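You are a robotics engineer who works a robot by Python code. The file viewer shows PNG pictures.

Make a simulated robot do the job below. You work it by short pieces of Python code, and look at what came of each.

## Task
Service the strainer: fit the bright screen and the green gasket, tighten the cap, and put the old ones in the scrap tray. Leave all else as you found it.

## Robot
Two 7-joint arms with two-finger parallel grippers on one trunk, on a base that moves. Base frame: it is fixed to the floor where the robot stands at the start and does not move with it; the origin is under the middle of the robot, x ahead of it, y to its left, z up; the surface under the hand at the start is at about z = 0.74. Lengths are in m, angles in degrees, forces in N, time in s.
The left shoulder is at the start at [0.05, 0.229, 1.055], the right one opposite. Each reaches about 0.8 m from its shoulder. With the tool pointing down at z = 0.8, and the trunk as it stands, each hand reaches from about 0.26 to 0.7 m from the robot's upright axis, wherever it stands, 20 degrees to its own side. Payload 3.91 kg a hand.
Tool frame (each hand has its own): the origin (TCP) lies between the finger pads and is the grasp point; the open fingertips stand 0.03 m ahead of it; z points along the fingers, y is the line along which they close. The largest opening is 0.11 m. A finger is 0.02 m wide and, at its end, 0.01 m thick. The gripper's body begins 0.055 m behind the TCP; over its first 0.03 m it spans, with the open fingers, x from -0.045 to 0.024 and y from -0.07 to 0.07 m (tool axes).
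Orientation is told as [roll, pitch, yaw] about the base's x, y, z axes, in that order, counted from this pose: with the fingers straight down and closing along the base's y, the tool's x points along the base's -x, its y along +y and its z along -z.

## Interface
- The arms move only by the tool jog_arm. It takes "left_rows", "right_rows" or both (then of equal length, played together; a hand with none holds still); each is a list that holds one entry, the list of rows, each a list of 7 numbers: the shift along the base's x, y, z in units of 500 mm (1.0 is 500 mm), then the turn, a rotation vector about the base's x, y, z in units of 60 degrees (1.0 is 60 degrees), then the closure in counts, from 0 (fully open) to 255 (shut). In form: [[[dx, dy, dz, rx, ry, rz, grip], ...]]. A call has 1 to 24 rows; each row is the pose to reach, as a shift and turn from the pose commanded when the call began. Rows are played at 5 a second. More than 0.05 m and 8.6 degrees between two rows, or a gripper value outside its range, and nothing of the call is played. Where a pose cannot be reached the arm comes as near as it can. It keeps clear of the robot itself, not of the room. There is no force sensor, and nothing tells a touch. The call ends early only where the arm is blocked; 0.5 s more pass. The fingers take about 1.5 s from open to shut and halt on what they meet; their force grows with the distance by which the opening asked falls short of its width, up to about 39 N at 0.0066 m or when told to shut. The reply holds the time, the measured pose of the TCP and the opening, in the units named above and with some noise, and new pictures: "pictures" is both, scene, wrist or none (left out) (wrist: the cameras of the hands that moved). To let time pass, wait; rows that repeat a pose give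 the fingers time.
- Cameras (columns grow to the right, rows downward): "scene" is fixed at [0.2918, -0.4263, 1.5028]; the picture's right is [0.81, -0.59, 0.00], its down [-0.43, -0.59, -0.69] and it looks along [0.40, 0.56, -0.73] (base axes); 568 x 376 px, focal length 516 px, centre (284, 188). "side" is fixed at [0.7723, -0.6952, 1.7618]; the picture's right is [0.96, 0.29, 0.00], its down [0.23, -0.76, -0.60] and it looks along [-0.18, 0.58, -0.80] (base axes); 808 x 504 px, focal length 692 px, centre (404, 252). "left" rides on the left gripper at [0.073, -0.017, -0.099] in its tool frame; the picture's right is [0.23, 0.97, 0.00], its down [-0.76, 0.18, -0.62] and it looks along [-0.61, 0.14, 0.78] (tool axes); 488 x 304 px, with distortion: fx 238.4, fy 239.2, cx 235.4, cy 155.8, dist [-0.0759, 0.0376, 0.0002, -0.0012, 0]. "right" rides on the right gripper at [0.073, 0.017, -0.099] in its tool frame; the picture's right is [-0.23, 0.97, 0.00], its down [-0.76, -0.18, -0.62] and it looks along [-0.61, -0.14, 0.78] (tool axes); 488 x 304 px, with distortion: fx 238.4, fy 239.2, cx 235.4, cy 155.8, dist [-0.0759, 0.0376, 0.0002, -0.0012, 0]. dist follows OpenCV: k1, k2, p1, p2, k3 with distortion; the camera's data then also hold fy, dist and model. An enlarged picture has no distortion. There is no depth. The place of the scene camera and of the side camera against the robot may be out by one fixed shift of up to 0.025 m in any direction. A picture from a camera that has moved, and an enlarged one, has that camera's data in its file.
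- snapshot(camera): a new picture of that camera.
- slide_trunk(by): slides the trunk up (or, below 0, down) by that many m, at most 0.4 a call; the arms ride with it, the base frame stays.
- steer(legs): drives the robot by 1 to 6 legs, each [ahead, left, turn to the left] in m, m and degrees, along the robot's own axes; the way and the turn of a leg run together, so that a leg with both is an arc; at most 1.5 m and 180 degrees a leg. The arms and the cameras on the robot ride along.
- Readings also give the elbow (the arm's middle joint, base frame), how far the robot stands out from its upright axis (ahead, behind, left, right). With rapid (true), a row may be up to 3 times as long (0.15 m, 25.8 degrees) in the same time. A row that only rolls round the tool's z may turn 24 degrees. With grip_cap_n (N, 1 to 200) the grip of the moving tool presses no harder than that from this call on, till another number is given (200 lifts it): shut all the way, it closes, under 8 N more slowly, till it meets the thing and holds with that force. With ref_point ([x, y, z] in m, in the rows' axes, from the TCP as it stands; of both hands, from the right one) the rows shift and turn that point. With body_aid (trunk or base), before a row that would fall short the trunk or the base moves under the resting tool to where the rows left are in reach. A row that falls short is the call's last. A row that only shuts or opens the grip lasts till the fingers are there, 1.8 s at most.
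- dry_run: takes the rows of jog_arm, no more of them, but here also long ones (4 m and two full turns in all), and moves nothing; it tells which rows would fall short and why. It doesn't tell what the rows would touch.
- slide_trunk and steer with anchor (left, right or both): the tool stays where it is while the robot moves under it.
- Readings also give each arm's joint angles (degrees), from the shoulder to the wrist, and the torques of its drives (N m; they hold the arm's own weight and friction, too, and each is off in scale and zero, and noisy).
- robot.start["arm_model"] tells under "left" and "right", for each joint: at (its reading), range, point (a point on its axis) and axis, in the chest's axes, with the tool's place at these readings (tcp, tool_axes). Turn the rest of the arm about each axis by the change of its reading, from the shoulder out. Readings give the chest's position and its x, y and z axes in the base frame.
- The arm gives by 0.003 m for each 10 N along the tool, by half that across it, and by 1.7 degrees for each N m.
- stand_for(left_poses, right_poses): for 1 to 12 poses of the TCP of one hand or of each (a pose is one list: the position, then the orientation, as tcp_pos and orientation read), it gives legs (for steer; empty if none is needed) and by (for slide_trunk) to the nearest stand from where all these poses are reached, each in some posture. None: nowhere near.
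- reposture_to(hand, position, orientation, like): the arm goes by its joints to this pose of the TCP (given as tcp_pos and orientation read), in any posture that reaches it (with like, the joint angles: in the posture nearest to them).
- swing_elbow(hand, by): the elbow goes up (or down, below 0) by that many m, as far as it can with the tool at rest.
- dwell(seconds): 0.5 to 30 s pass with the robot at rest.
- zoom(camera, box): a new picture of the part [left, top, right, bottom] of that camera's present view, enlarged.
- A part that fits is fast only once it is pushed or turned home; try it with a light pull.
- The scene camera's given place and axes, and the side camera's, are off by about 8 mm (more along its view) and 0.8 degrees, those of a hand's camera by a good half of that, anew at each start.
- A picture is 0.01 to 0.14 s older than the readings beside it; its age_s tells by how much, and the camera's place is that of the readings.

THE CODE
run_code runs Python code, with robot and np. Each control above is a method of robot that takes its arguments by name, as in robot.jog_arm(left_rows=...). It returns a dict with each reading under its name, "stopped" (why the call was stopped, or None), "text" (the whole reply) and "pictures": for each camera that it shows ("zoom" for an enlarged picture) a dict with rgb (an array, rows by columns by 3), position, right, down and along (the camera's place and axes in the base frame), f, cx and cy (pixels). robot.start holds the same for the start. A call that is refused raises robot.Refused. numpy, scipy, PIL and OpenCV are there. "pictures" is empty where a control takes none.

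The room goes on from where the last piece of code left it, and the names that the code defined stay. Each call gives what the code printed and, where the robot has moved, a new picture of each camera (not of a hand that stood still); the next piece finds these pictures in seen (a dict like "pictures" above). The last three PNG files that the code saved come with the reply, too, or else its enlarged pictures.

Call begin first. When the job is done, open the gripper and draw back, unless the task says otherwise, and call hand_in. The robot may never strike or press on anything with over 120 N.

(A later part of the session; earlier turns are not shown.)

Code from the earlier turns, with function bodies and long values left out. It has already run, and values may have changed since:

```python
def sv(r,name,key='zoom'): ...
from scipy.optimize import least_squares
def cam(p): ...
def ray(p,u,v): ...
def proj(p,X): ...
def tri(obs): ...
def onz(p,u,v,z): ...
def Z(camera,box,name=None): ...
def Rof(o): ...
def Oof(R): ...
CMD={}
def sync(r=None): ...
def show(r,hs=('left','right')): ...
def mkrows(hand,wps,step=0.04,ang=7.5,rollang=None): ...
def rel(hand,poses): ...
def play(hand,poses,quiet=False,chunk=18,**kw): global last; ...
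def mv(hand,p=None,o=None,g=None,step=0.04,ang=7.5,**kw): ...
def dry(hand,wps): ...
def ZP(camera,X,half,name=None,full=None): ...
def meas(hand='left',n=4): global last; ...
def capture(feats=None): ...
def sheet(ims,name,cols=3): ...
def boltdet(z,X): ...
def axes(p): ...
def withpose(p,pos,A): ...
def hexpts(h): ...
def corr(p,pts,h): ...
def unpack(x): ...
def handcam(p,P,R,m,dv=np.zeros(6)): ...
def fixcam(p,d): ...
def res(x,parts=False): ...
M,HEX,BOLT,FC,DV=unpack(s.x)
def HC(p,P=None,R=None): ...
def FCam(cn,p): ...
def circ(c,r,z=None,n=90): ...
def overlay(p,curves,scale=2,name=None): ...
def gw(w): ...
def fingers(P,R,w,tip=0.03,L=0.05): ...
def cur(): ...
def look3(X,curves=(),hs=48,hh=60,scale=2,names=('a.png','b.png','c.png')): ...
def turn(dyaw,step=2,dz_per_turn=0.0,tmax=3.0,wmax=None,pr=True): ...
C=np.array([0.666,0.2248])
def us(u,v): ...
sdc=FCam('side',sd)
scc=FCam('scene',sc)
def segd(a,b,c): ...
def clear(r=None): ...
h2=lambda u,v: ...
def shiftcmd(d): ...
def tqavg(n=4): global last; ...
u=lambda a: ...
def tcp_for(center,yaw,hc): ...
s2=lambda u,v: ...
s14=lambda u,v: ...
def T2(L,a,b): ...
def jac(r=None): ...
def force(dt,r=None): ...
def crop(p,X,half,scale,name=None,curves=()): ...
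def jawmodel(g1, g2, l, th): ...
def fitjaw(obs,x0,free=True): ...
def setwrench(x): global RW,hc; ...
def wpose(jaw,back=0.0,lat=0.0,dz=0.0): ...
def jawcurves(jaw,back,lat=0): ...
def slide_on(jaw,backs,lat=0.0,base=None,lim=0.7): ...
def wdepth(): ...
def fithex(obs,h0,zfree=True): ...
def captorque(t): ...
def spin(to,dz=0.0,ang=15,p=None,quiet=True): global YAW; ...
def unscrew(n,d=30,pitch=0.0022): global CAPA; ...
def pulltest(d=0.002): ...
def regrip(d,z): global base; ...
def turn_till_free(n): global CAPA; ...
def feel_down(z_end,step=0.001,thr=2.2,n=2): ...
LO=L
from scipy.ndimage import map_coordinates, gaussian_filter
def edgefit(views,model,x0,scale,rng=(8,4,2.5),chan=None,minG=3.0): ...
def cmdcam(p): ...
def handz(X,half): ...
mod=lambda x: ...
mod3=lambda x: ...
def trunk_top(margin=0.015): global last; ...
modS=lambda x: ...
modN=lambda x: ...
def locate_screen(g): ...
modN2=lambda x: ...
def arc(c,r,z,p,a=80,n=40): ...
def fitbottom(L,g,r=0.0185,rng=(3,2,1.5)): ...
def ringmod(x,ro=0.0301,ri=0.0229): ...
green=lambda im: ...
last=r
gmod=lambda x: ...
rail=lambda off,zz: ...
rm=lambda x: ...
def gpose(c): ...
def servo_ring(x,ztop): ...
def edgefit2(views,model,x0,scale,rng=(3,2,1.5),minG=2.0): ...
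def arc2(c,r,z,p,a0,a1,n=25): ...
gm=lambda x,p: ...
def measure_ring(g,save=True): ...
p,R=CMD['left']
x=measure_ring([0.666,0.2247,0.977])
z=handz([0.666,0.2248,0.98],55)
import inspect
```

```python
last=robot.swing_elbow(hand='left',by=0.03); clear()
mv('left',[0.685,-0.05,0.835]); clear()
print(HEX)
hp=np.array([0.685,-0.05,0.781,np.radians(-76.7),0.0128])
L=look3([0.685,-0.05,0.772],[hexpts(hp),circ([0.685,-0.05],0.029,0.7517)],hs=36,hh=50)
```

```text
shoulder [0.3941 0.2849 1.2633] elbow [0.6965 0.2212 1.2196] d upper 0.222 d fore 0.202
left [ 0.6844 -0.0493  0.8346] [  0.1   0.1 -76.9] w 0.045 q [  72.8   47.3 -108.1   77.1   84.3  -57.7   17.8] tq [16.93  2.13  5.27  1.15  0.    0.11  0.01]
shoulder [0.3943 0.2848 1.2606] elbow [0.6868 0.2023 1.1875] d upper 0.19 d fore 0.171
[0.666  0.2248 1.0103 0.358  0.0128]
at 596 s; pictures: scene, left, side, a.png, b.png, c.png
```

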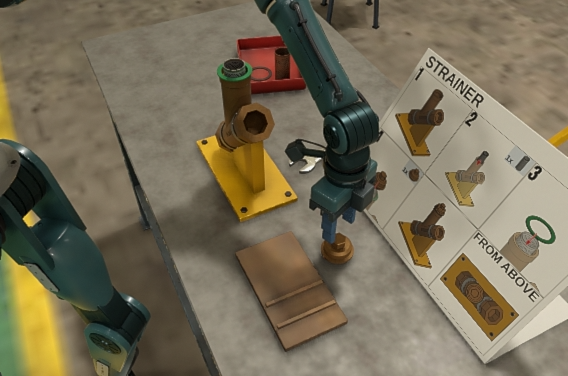

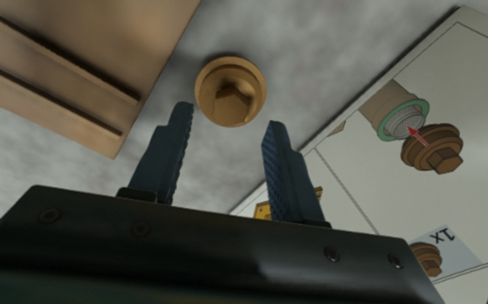

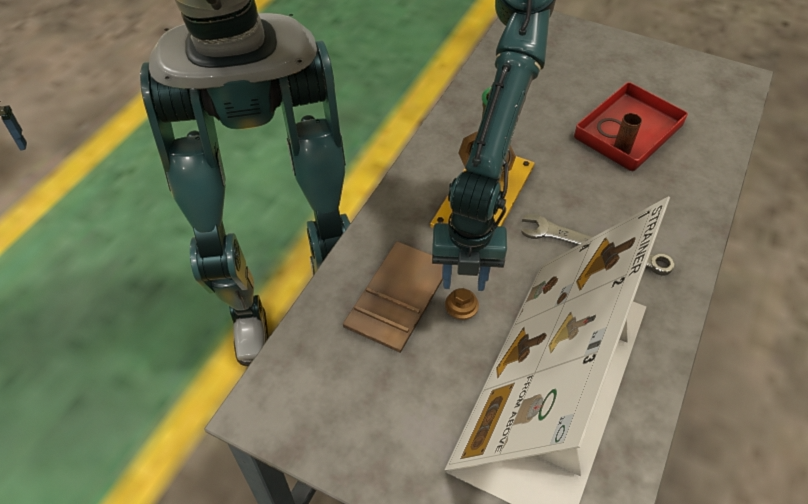

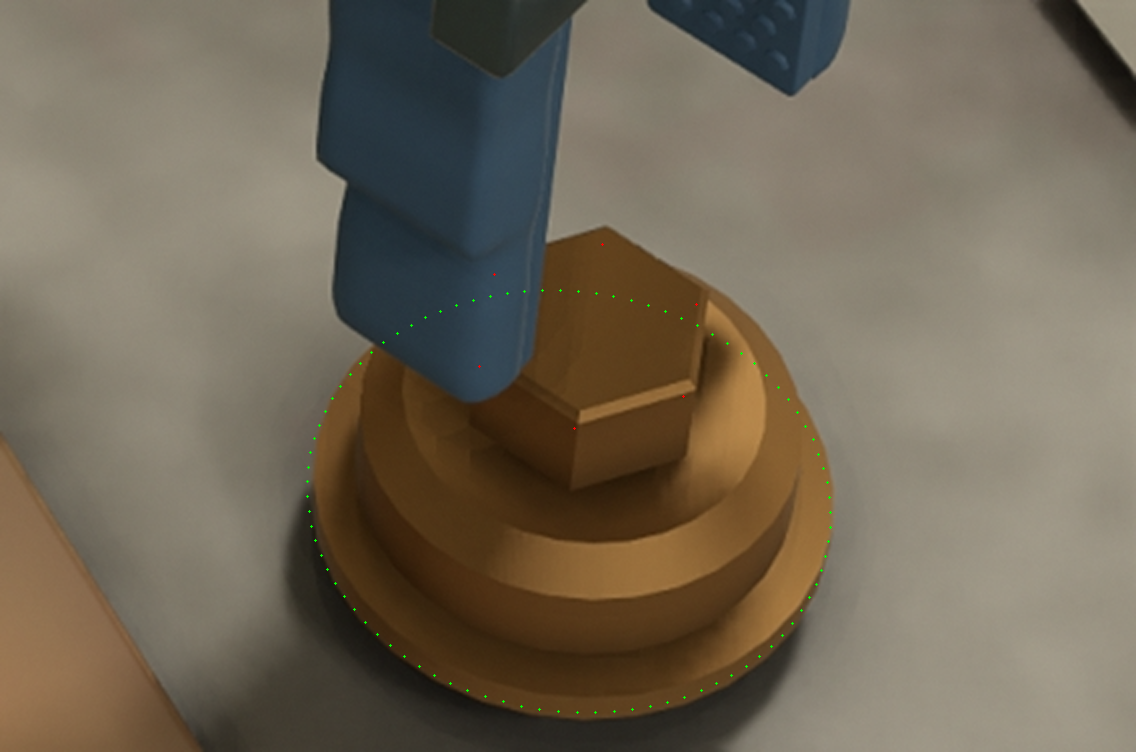

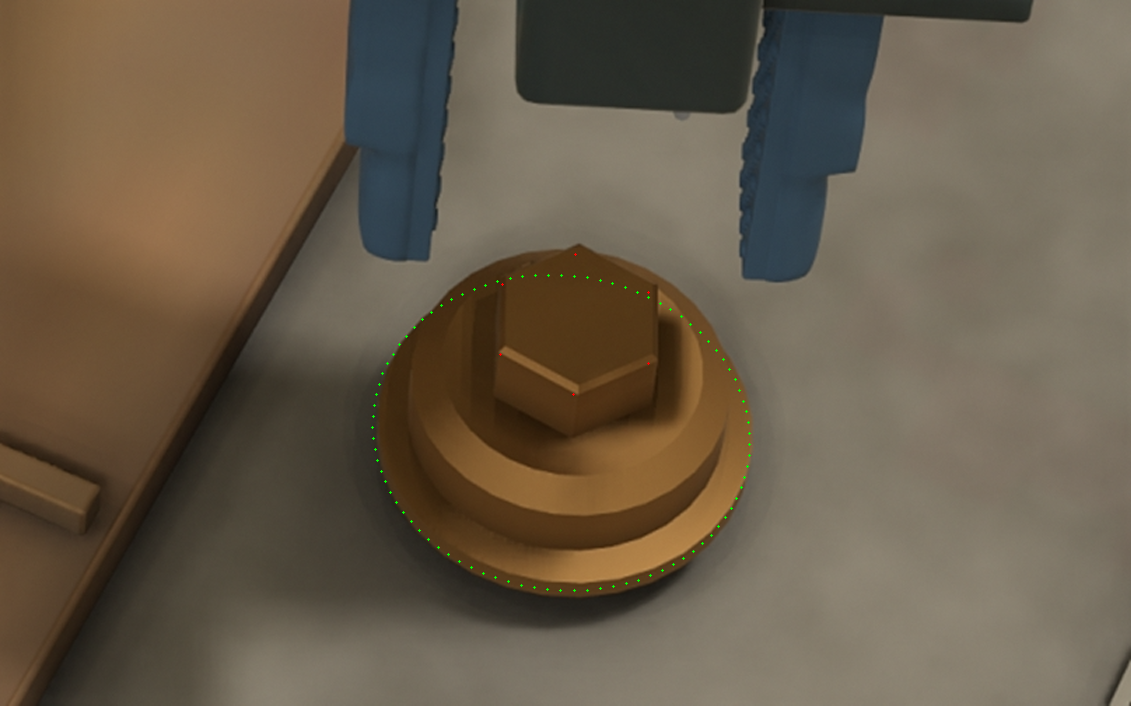

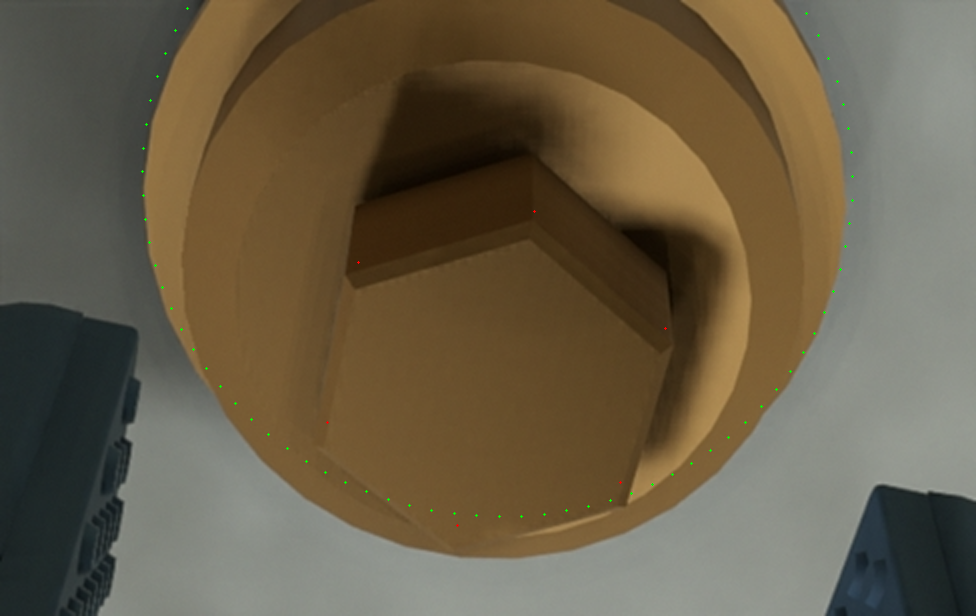

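```python
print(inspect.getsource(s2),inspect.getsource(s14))
ps=[(605,228),(704,288),(692,379),(579,411)]; pd_=[(579,245),(657,287),(653,355),(577,385),(505,346)]; ph=[(357,288),(530,240),(661,353),(626,504),(329,449)]
us=lambda P,s:[((x+0.5)/s-0.5,(y+0.5)/s-0.5) for x,y in P]
hA=fithex([(L['scene'],us(ps,2)),(L['side'],us(pd_,1.4))],hp)
hB=fithex([(L['left'],us(ph,2))],hp)
hz=handz([0.685,-0.05,0.772],50)
hC=fithex([(hz,us(ph,2))],hp)
print(CMD['left'][0],last['left_tcp_pos'])
```

```text
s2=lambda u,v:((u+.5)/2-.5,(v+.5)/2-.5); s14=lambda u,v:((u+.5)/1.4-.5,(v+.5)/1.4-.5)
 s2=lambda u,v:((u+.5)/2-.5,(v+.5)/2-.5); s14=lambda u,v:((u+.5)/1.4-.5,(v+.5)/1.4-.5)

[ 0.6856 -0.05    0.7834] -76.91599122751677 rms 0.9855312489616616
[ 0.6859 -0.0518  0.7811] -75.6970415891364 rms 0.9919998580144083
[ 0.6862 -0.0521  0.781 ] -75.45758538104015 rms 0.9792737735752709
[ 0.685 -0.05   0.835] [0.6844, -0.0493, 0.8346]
at 596 s; pictures: 1329_zoom.png
```

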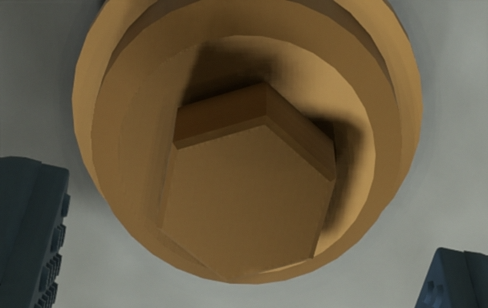

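```python
mv('left',[0.6858,-0.0508,0.815],quiet=True)
mv('left',[0.6858,-0.0508,0.8008]); clear()
base=tqavg(3)
mv('left',g=255,grip_cap_n=200); t=tqavg(2)-base; print(t.round(2),force(t).round(1))
L=look3([0.6856,-0.05,0.772],[hexpts(hA)],hs=36,hh=60)
```

```text
left [ 0.6859 -0.0503  0.8023] [  0.1   0.1 -76.9] w 0.045 q [  68.3   44.1 -107.6   70.8   84.5  -54.4   15.4] tq [16.79  2.32  4.9   0.94 -0.01  0.12  0.  ]
shoulder [0.3943 0.2849 1.2607] elbow [0.677  0.1946 1.1696] d upper 0.173 d fore 0.156
left [ 0.6859 -0.0502  0.8022] [  0.2   0.1 -76.9] w 0.0233 q [  68.3   44.1 -107.6   70.9   84.4  -54.3   15.5] tq [17.1   2.3   5.17  0.52 -0.04 -0.11 -0.02]
[ 0.11  0.21  0.1  -0.46 -0.07 -0.04 -0.02] [ 1.4 -1.1 -0.6  0.3  0.2 -0. ]
at 601 s; pictures: scene, left, side, a.png, b.png, c.png
```

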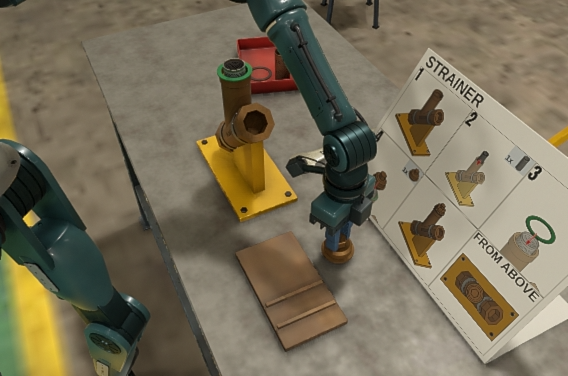

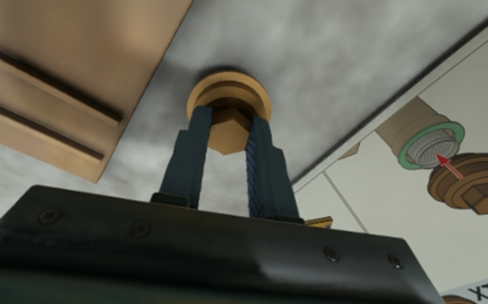

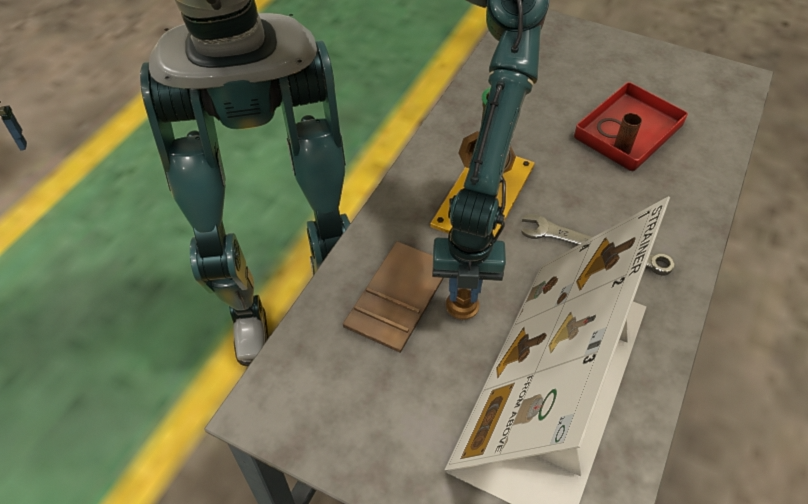

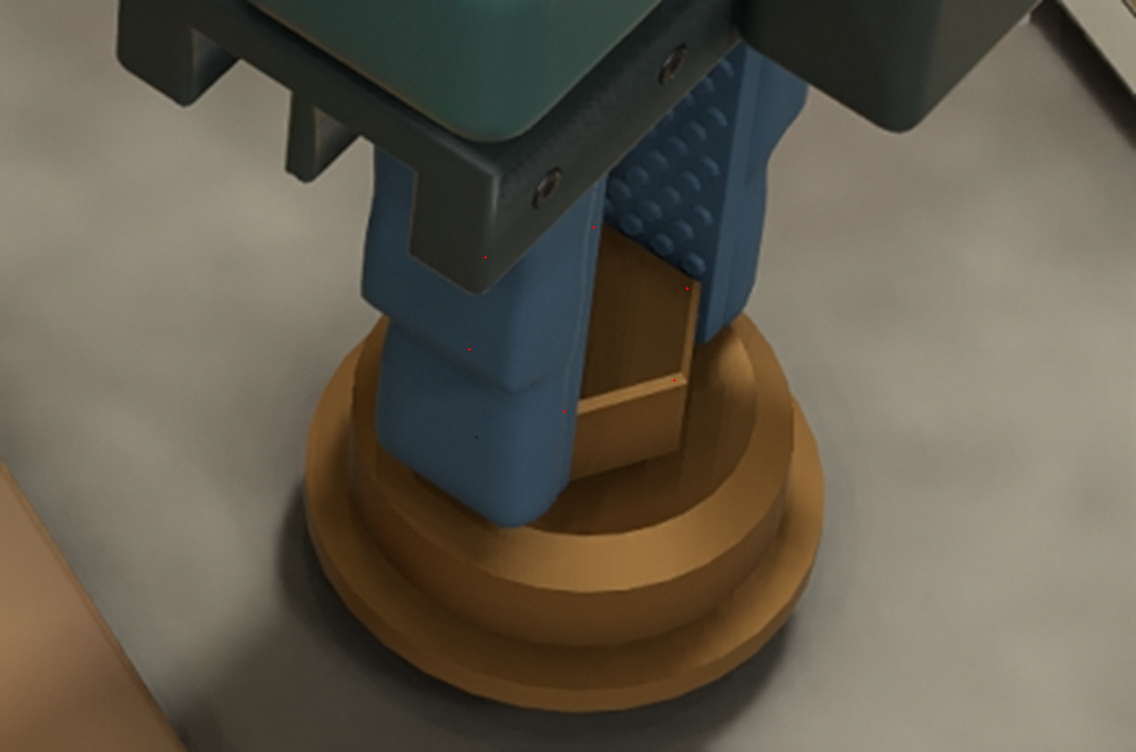

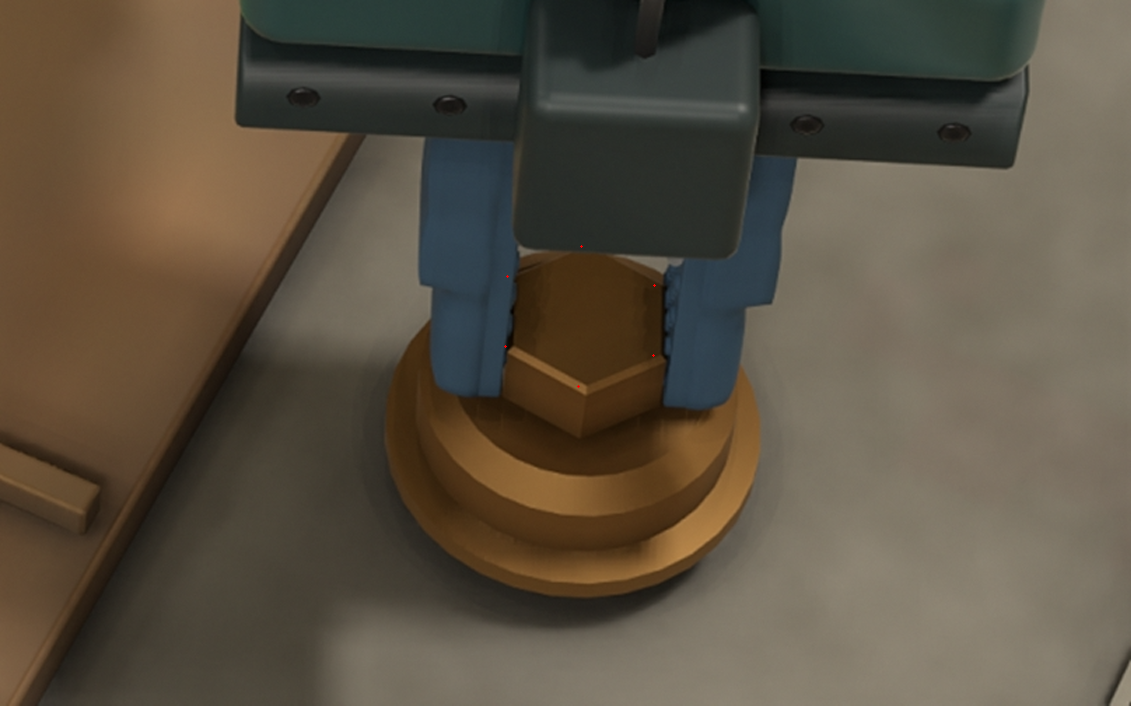

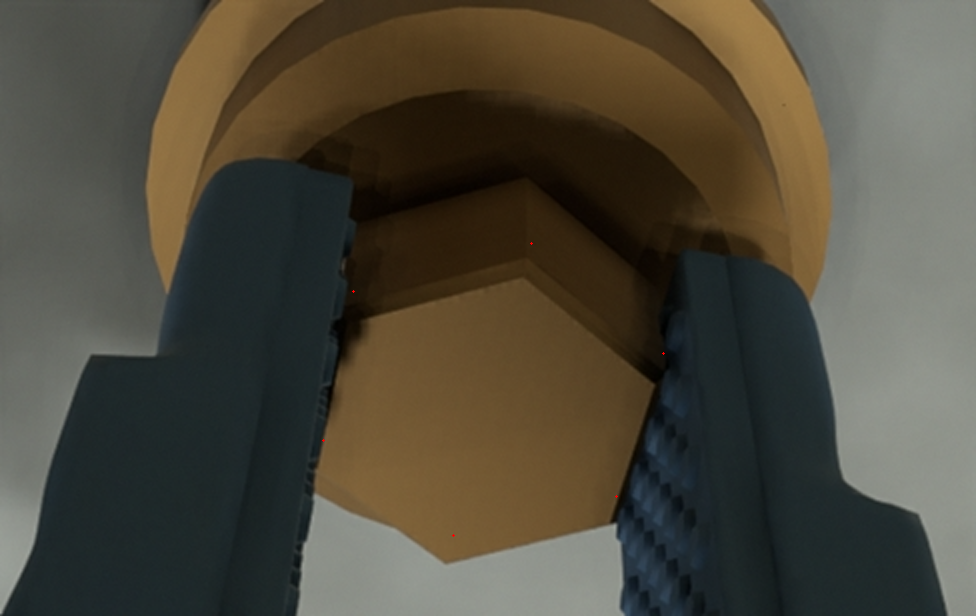

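```python
mv('left',[0.6858,-0.0508,0.83],step=0.015,quiet=True)
mv('left',[0.685,-0.05,0.98],step=0.03); clear()
mv('left',[0.68,0.03,1.09],step=0.03); clear()
mv('left',[0.666,0.2248,1.09],step=0.03); clear()
mv('left',[0.666,0.2248,1.07],step=0.01)
tq=tqavg(2); print(last['left_tcp_pos'],last['left_orientation'])
P=np.array(last['left_tcp_pos'])
top=P[2]-0.0187
L=look3([0.666,0.2248,1.01],[circ(P,0.029,top-0.0293),circ(P,0.029,top-0.0328),circ(P,0.022,top-0.043),circ(C,0.0228,0.9771)],hs=60,hh=90)
```

```text
left [ 0.6854 -0.0499  0.9788] [  0.1   0.1 -76.8] w 0.0233 q [  88.7   56.2 -104.2   91.8   88.7  -74.8   20.3] tq [16.83 -0.57  6.98  0.28  0.09  0.08 -0.01]
shoulder [0.3945 0.2844 1.2573] elbow [0.7036 0.2392 1.2478] d upper 0.25 d fore 0.238
left [0.6803 0.0308 1.0891] [  0.2   0.1 -76.9] w 0.0233 q [101.6  72.7 -99.7 109.6  93.7 -90.2  21. ] tq [12.37 -2.03  6.93 -0.56  0.1  -0.07 -0.02]
shoulder [0.3945 0.2845 1.2573] elbow [0.6998 0.3298 1.2735] d upper 0.288 d fore 0.277
left [0.6671 0.2255 1.0885] [  0.1   0.1 -76.9] w 0.0233 q [103.  113.1 -94.8 133.   91.2 -98.8   4.5] tq [ 1.22 -2.48  6.11  0.05  0.05 -0.07  0.  ]
shoulder [0.3948 0.2841 1.2573] elbow [0.6045 0.5122 1.2319] d upper 0.343 d fore 0.275
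left [0.6679 0.2249 1.0687] [  0.1   0.1 -76.8] w 0.0233 q [100.9 113.8 -97.7 133.1  88.3 -94.7   4. ] tq [ 1.49 -1.45  6.01  1.12  0.15 -0.01  0.02]
[0.6677, 0.2249, 1.0691] [0.1, 0.1, -76.8]
at 608 s; pictures: scene, left, side, a.png, b.png, c.png
```

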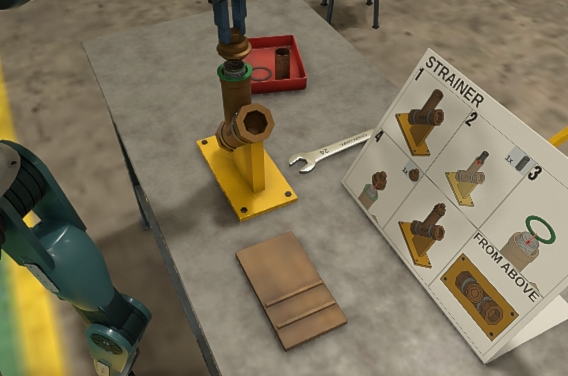

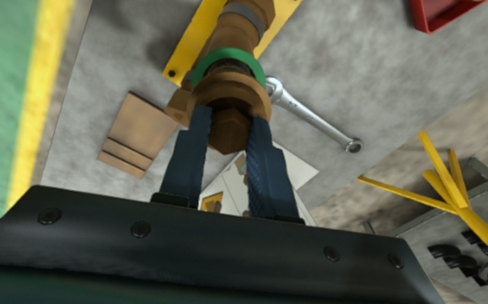

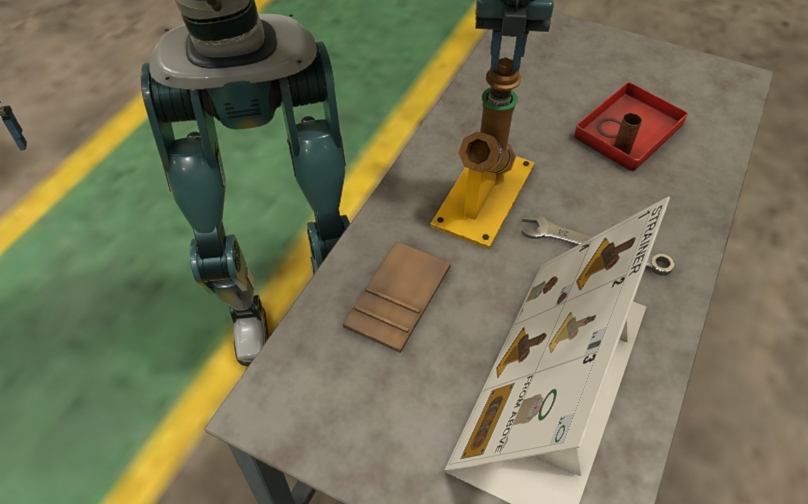

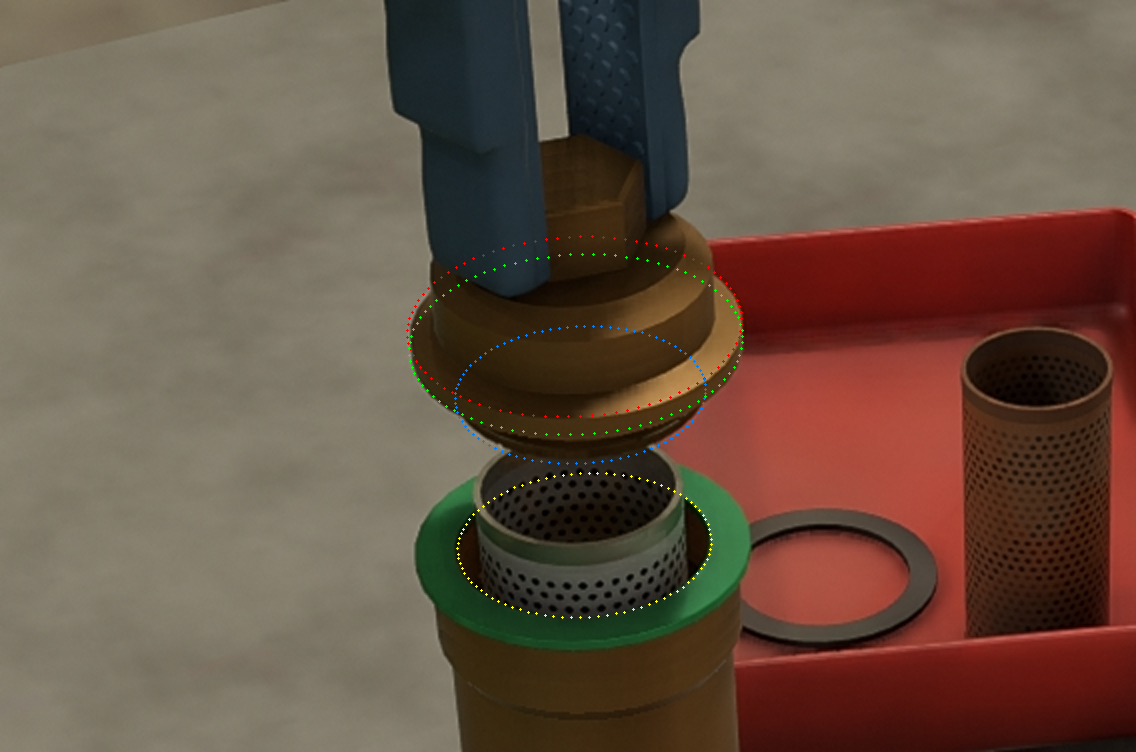

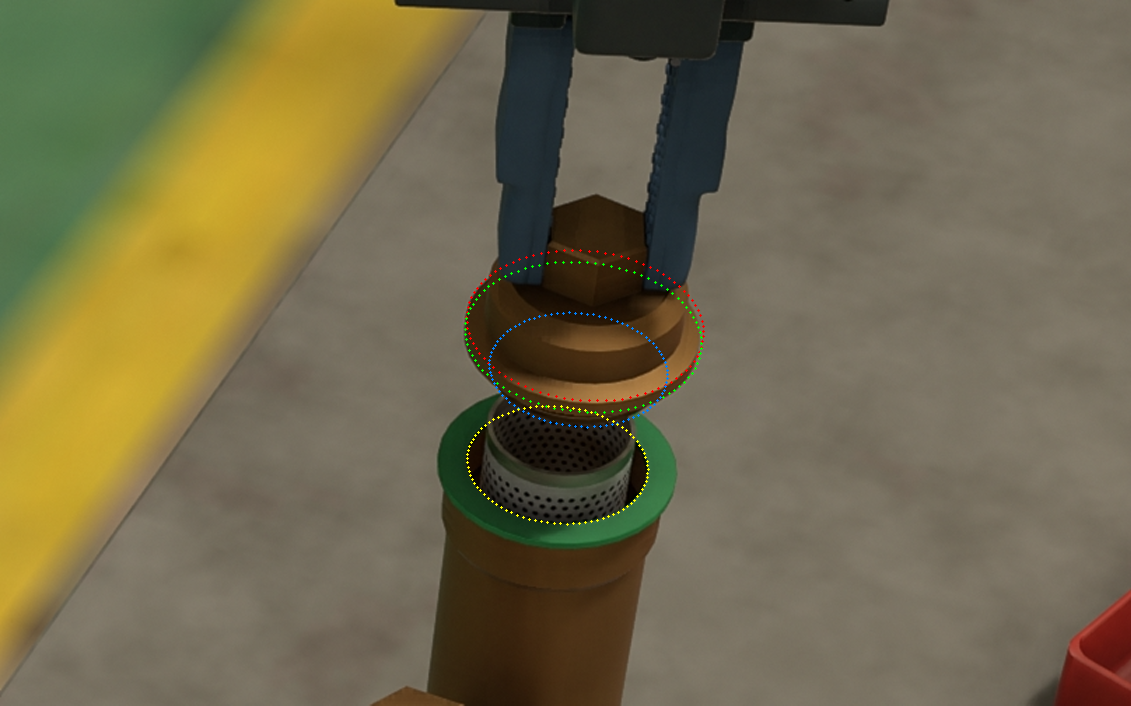

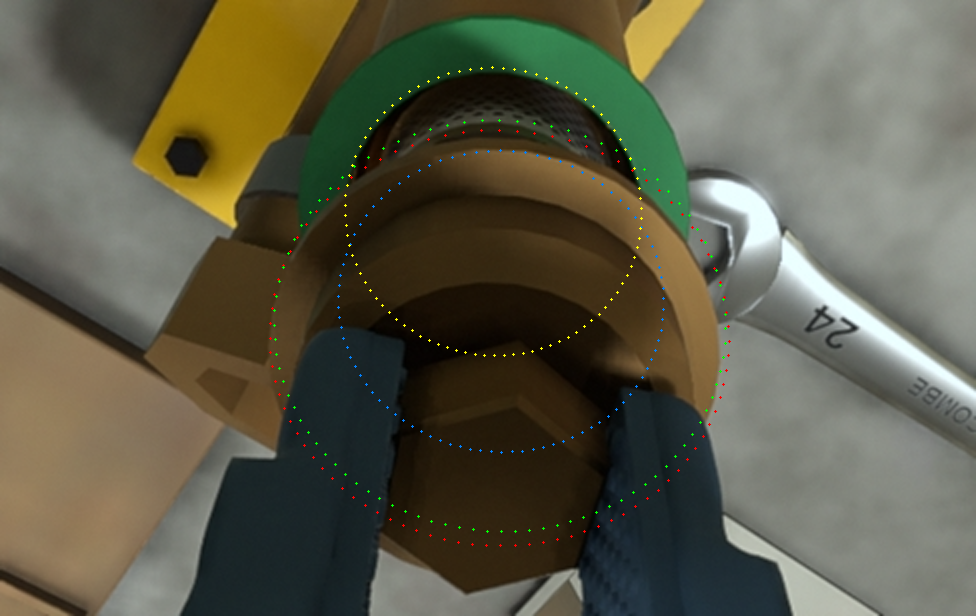

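```python
capm=lambda x,p:[arc2(x,0.029,x[2]-0.0293,p,-100,100,60),arc2(x,0.029,x[2]-0.0328,p,-85,85,50),arc2(x,0.0238,x[2]-0.018,p,-60,90,40)]
def measure_cap(g,save=True,Xz=None):
    Xz=[0.666,0.2248,g[2]-0.03] if Xz is None else Xz
    zs=FCam('scene',ZP('scene',Xz,48,full=scc)); zd=FCam('side',ZP('side',Xz,68,full=sdc))
    x,e,n=edgefit2([zs,zd],capm,g[:3],1e-3,rng=(3,2,1.5)); print('cap',x,e,n,'off mm',((x[:2]-C)*1000).round(2))
    if save: overlay(zs,capm(x,zs),2,'a.png'); overlay(zd,capm(x,zd),1.4,'b.png')
    return x
xc=measure_cap([P[0],P[1],top])
h=L['left']
ringh=lambda x,p:[arc2(x,0.0300,0.9771,p,-70,70,50),arc2(x,0.0228,0.9771,p,-55,55,40)]
xr,e,n=edgefit2([h],ringh,[0.666,0.2243],1e-3,rng=(5,3,1.5)); print('ring in hand cam',xr,e,n)
caph=lambda x,p:[arc2(x,0.029,x[2]-0.0293,p,-100,100,60),arc2(x,0.0238,x[2]-0.018,p,-60,60,40)]
xh,e,n=edgefit2([h],lambda x,p:caph([x[0],x[1],top],p),[P[0],P[1]-0.002],1e-3,rng=(6,3,1.5)); print('cap in hand cam',xh,e,n,'rel',(xh-xr)*1000)
xh3,e,n=edgefit2([h],caph,[*xh,top],1e-3,rng=(3,2,1.5)); print('cap in hand cam',xh3,e,n,'rel',(xh3[:2]-xr)*1000,top)
overlay(h,ringh(xr,h)+caph(xh3,h),2,'c.png')
```

```text
cap [0.6675 0.2239 1.0505] 0.33 236 off mm [ 1.53 -0.93]
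ring in hand cam [0.6663 0.2243] 0.2 80
cap in hand cam [0.6676 0.2229] 0.38 64 rel [ 1.2451 -1.4012]
cap in hand cam [0.6681 0.2224 1.0486] 0.43 68 rel [ 1.7513 -1.8971] 1.0504
at 608 s; pictures: a.png, b.png, c.png
```

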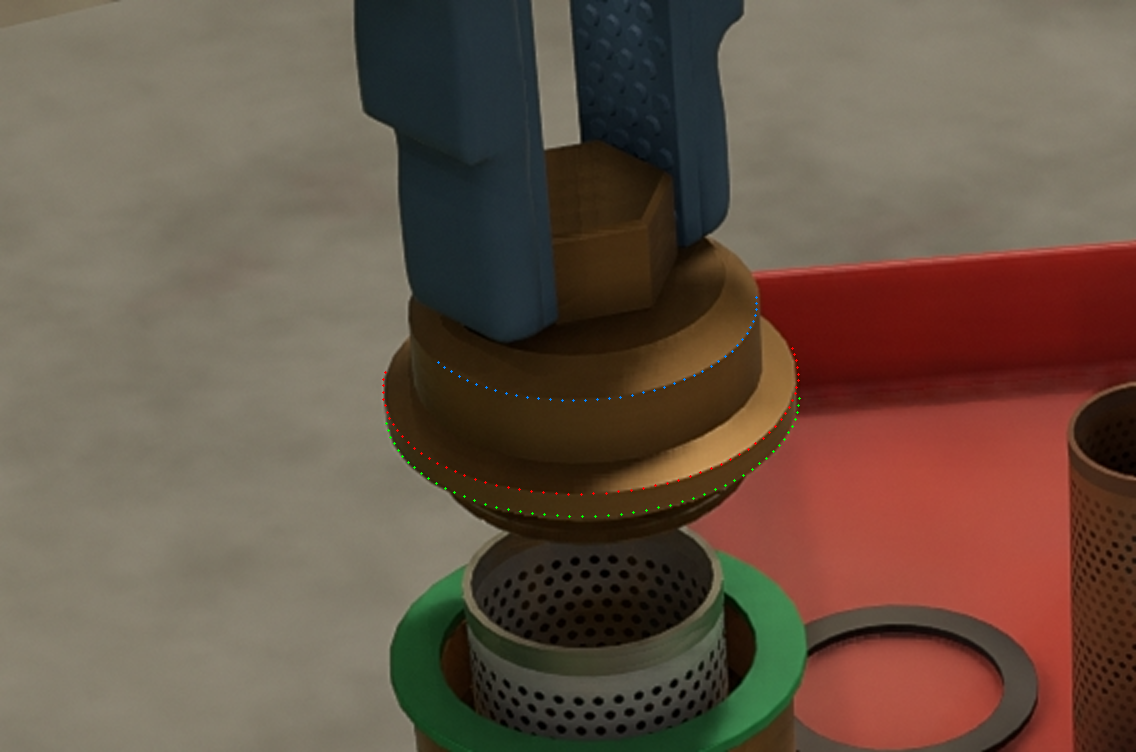

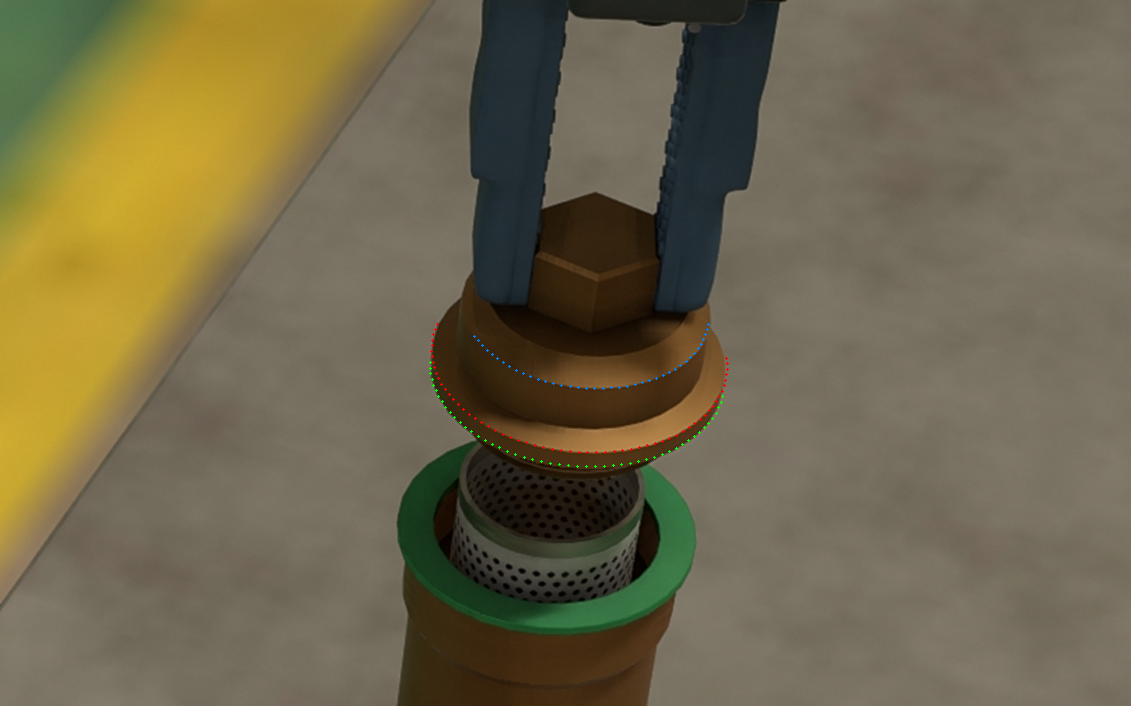

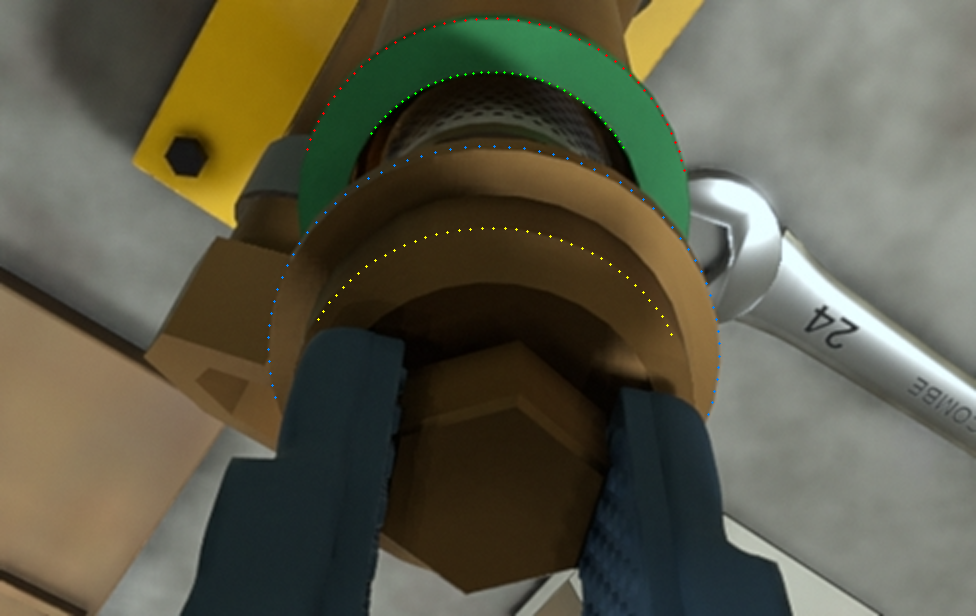

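```python
mv('left',[0.6645,0.2252,1.062],step=0.005,quiet=True)
res=[]
for y in (-196.7,-136.7,-76.7,-16.7,43.3):
    spin(y,ang=15); tqavg(1); P=np.array(last['left_tcp_pos'])
    x=measure_cap([P[0],P[1],P[2]-0.0187],save=(y==43.3)); res.append((y,*x,*P)); print(y,P,last['left_orientation'],last['left_joint angles'])
res=np.array(res)
A=[];b=[]
for r in res:
    c,s=np.cos(np.radians(r[0])),np.sin(np.radians(r[0])); A+=[[1,0,c,-s],[0,1,s,c]]; b+=[r[1],r[2]]
sol=np.linalg.lstsq(np.array(A),np.array(b),rcond=None)[0]; print(sol,(np.array(A)@sol-b)*1000)
```

```text
cap [0.6649 0.2245 1.0431] 0.49 81 off mm [-1.1  -0.28]
-196.7 [0.6656 0.2254 1.0612] [-0.2, -0.1, 163.6] [99.7, 113.9, -99.8, 133.5, 86.5, -92.2, -115.5]
cap [0.6639 0.2243 1.0426] 0.35 231 off mm [-2.1  -0.46]
-136.7 [0.665  0.2257 1.0614] [0.0, 0.0, -136.9] [103.8, 114.4, -103.7, 133.4, 85.2, -93.1, -56.1]
cap [0.6659 0.2241 1.0421] 0.33 231 off mm [-0.12 -0.73]
-76.7 [0.6664 0.2256 1.0606] [0.2, 0.0, -76.8] [103.2, 114.4, -103.1, 133.5, 85.2, -92.9, 3.9]
cap [0.6675 0.2263 1.0421] 0.44 219 off mm [1.49 1.49]
-16.7 [0.6662 0.2271 1.0603] [0.2, 0.1, -16.7] [105.6, 114.5, -105.0, 133.2, 84.8, -94.1, 63.8]
cap [0.6669 0.2263 1.0428] 0.45 249 off mm [0.87 1.54]
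43.3 [0.6664 0.2254 1.0619] [-0.2, 0.1, 43.4] [105.6, 114.6, -103.8, 133.5, 85.6, -94.6, 124.0]
[0.6657 0.2254 0.0014 0.0004] [-0.6289  0.8951  1.0287 -0.1701  0.4529  0.0466 -0.412  -0.9845 -0.4407
  0.2129]
at 619 s; pictures: scene, left, side, a.png, b.png
```

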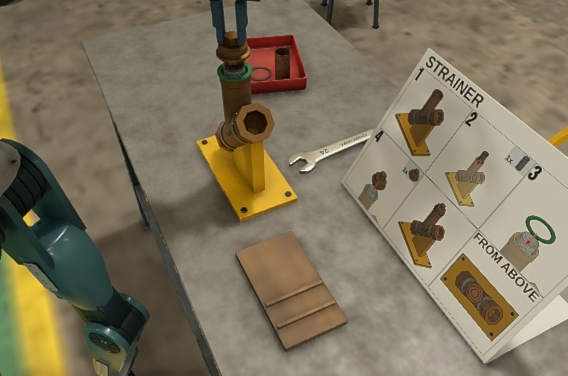

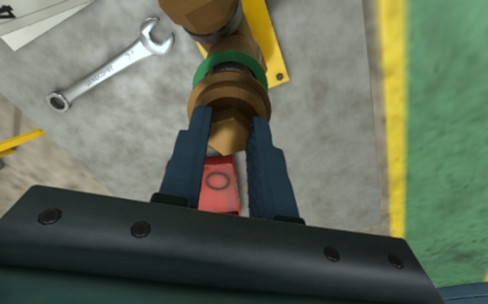

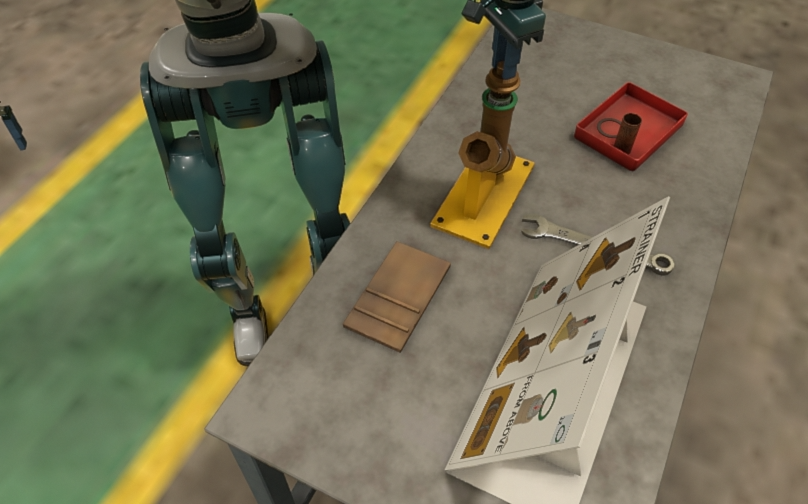

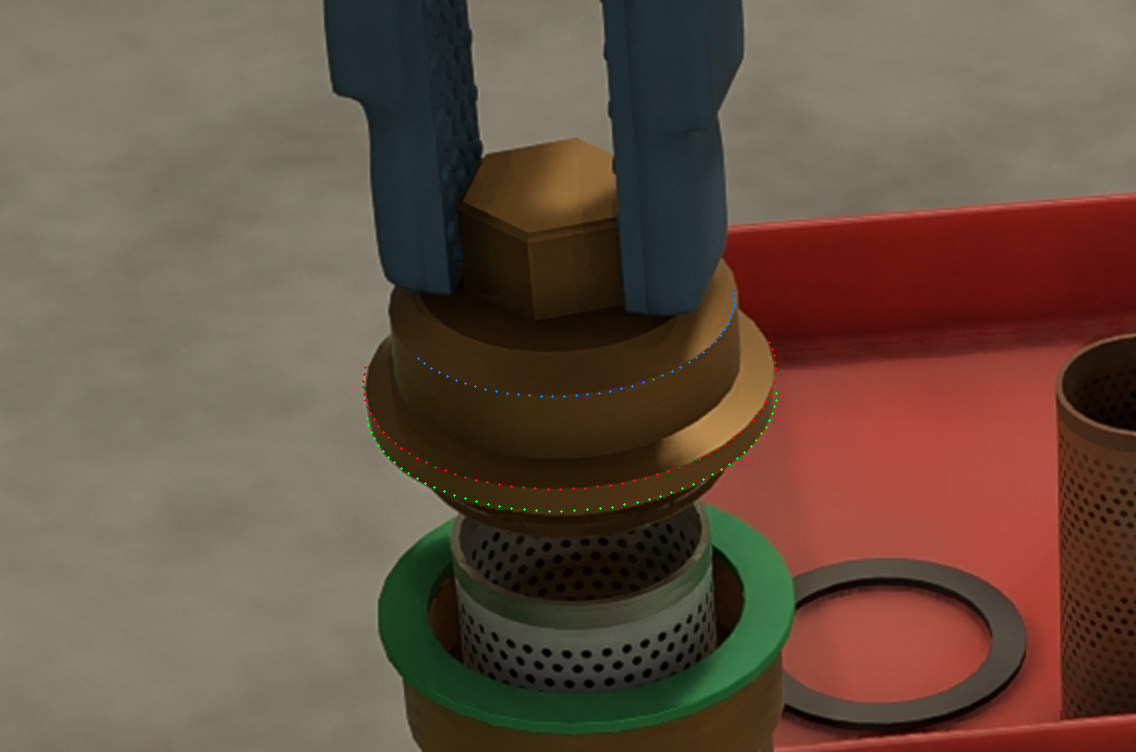

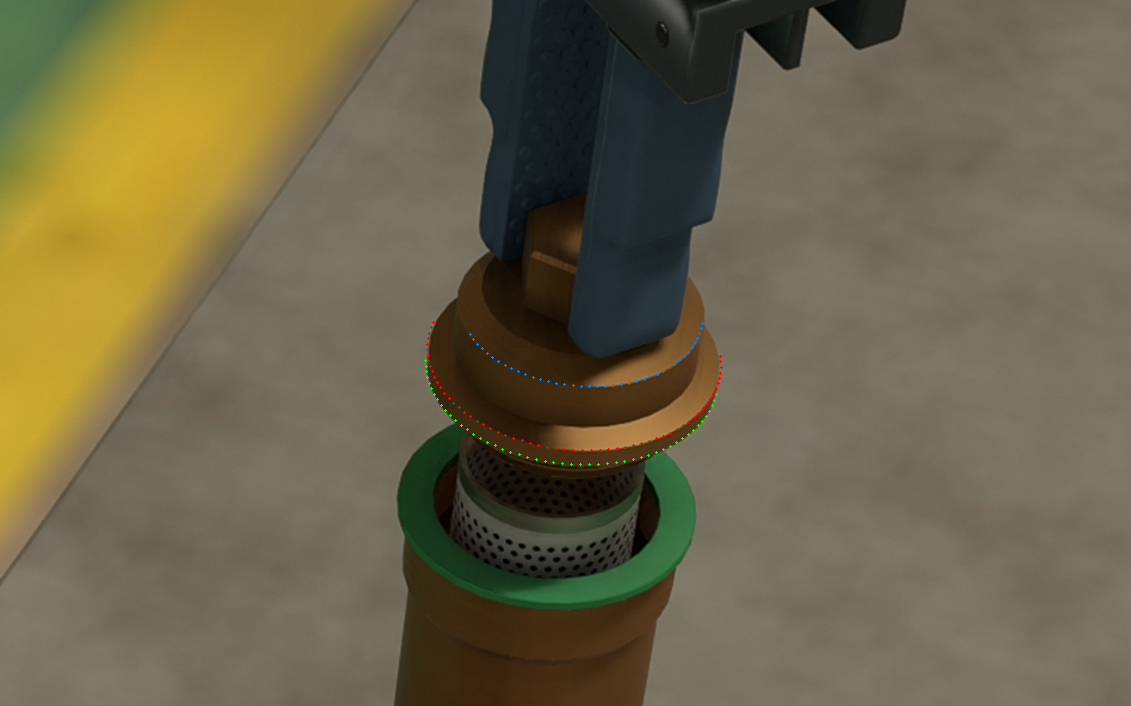

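```python
CT=np.array([0.6659,0.2248])
xc=res[-1][1:4]
def servo_cap(ztop,iters=3,tol=0.0003,save=False):
    global xc
    for i in range(iters):
        d=np.array([*(CT-xc[:2]),ztop-xc[2]]) 
        if i>0:
            if np.linalg.norm(d[:2])<tol: break
            d[2]=0; d*=0.8
        mv('left',CMD['left'][0]+d,step=0.003,quiet=True); tq=tqavg(1)
        xc=measure_cap(xc+d,save=save); print('   cmd',CMD['left'][0],'tcp',last['left_tcp_pos'],force(tq-base).round(1)[:3])
base=tqavg(3)
servo_cap(1.037)
servo_cap(1.0345,save=True)
```

```text
cap [0.6654 0.2252 1.0369] 0.38 245 off mm [-0.62  0.41]
   cmd [0.6635 0.2237 1.0562] tcp [0.6643, 0.2242, 1.0554] [ 0.3 -3.   0.1]
cap [0.6653 0.2251 1.037 ] 0.36 245 off mm [-0.65  0.34]
   cmd [0.6639 0.2233 1.0562] tcp [0.6642, 0.2241, 1.0554] [ 0.5 -0.1 -0.3]
cap [0.6665 0.2246 1.0365] 0.4 247 off mm [ 0.49 -0.22]
   cmd [0.6644 0.2231 1.0562] tcp [0.6648, 0.2232, 1.055] [-1.5  0.5  1.4]
cap [0.6658 0.2251 1.0349] 0.34 244 off mm [-0.21  0.35]
   cmd [0.6638 0.2233 1.0541] tcp [0.6642, 0.2248, 1.0535] [-2.3  2.   0.7]
cap [0.6658 0.2251 1.035 ] 0.36 251 off mm [-0.22  0.29]
   cmd [0.6639 0.223  1.0541] tcp [0.6642, 0.2248, 1.0535] [-0.5  0.7  0.5]
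cap [0.6658 0.2251 1.035 ] 0.43 247 off mm [-0.2   0.33]
   cmd [0.664  0.2228 1.0541] tcp [0.6642, 0.2248, 1.0535] [-0.4 -0.3 -0.1]
at 626 s; pictures: scene, left, side, a.png, b.png
```

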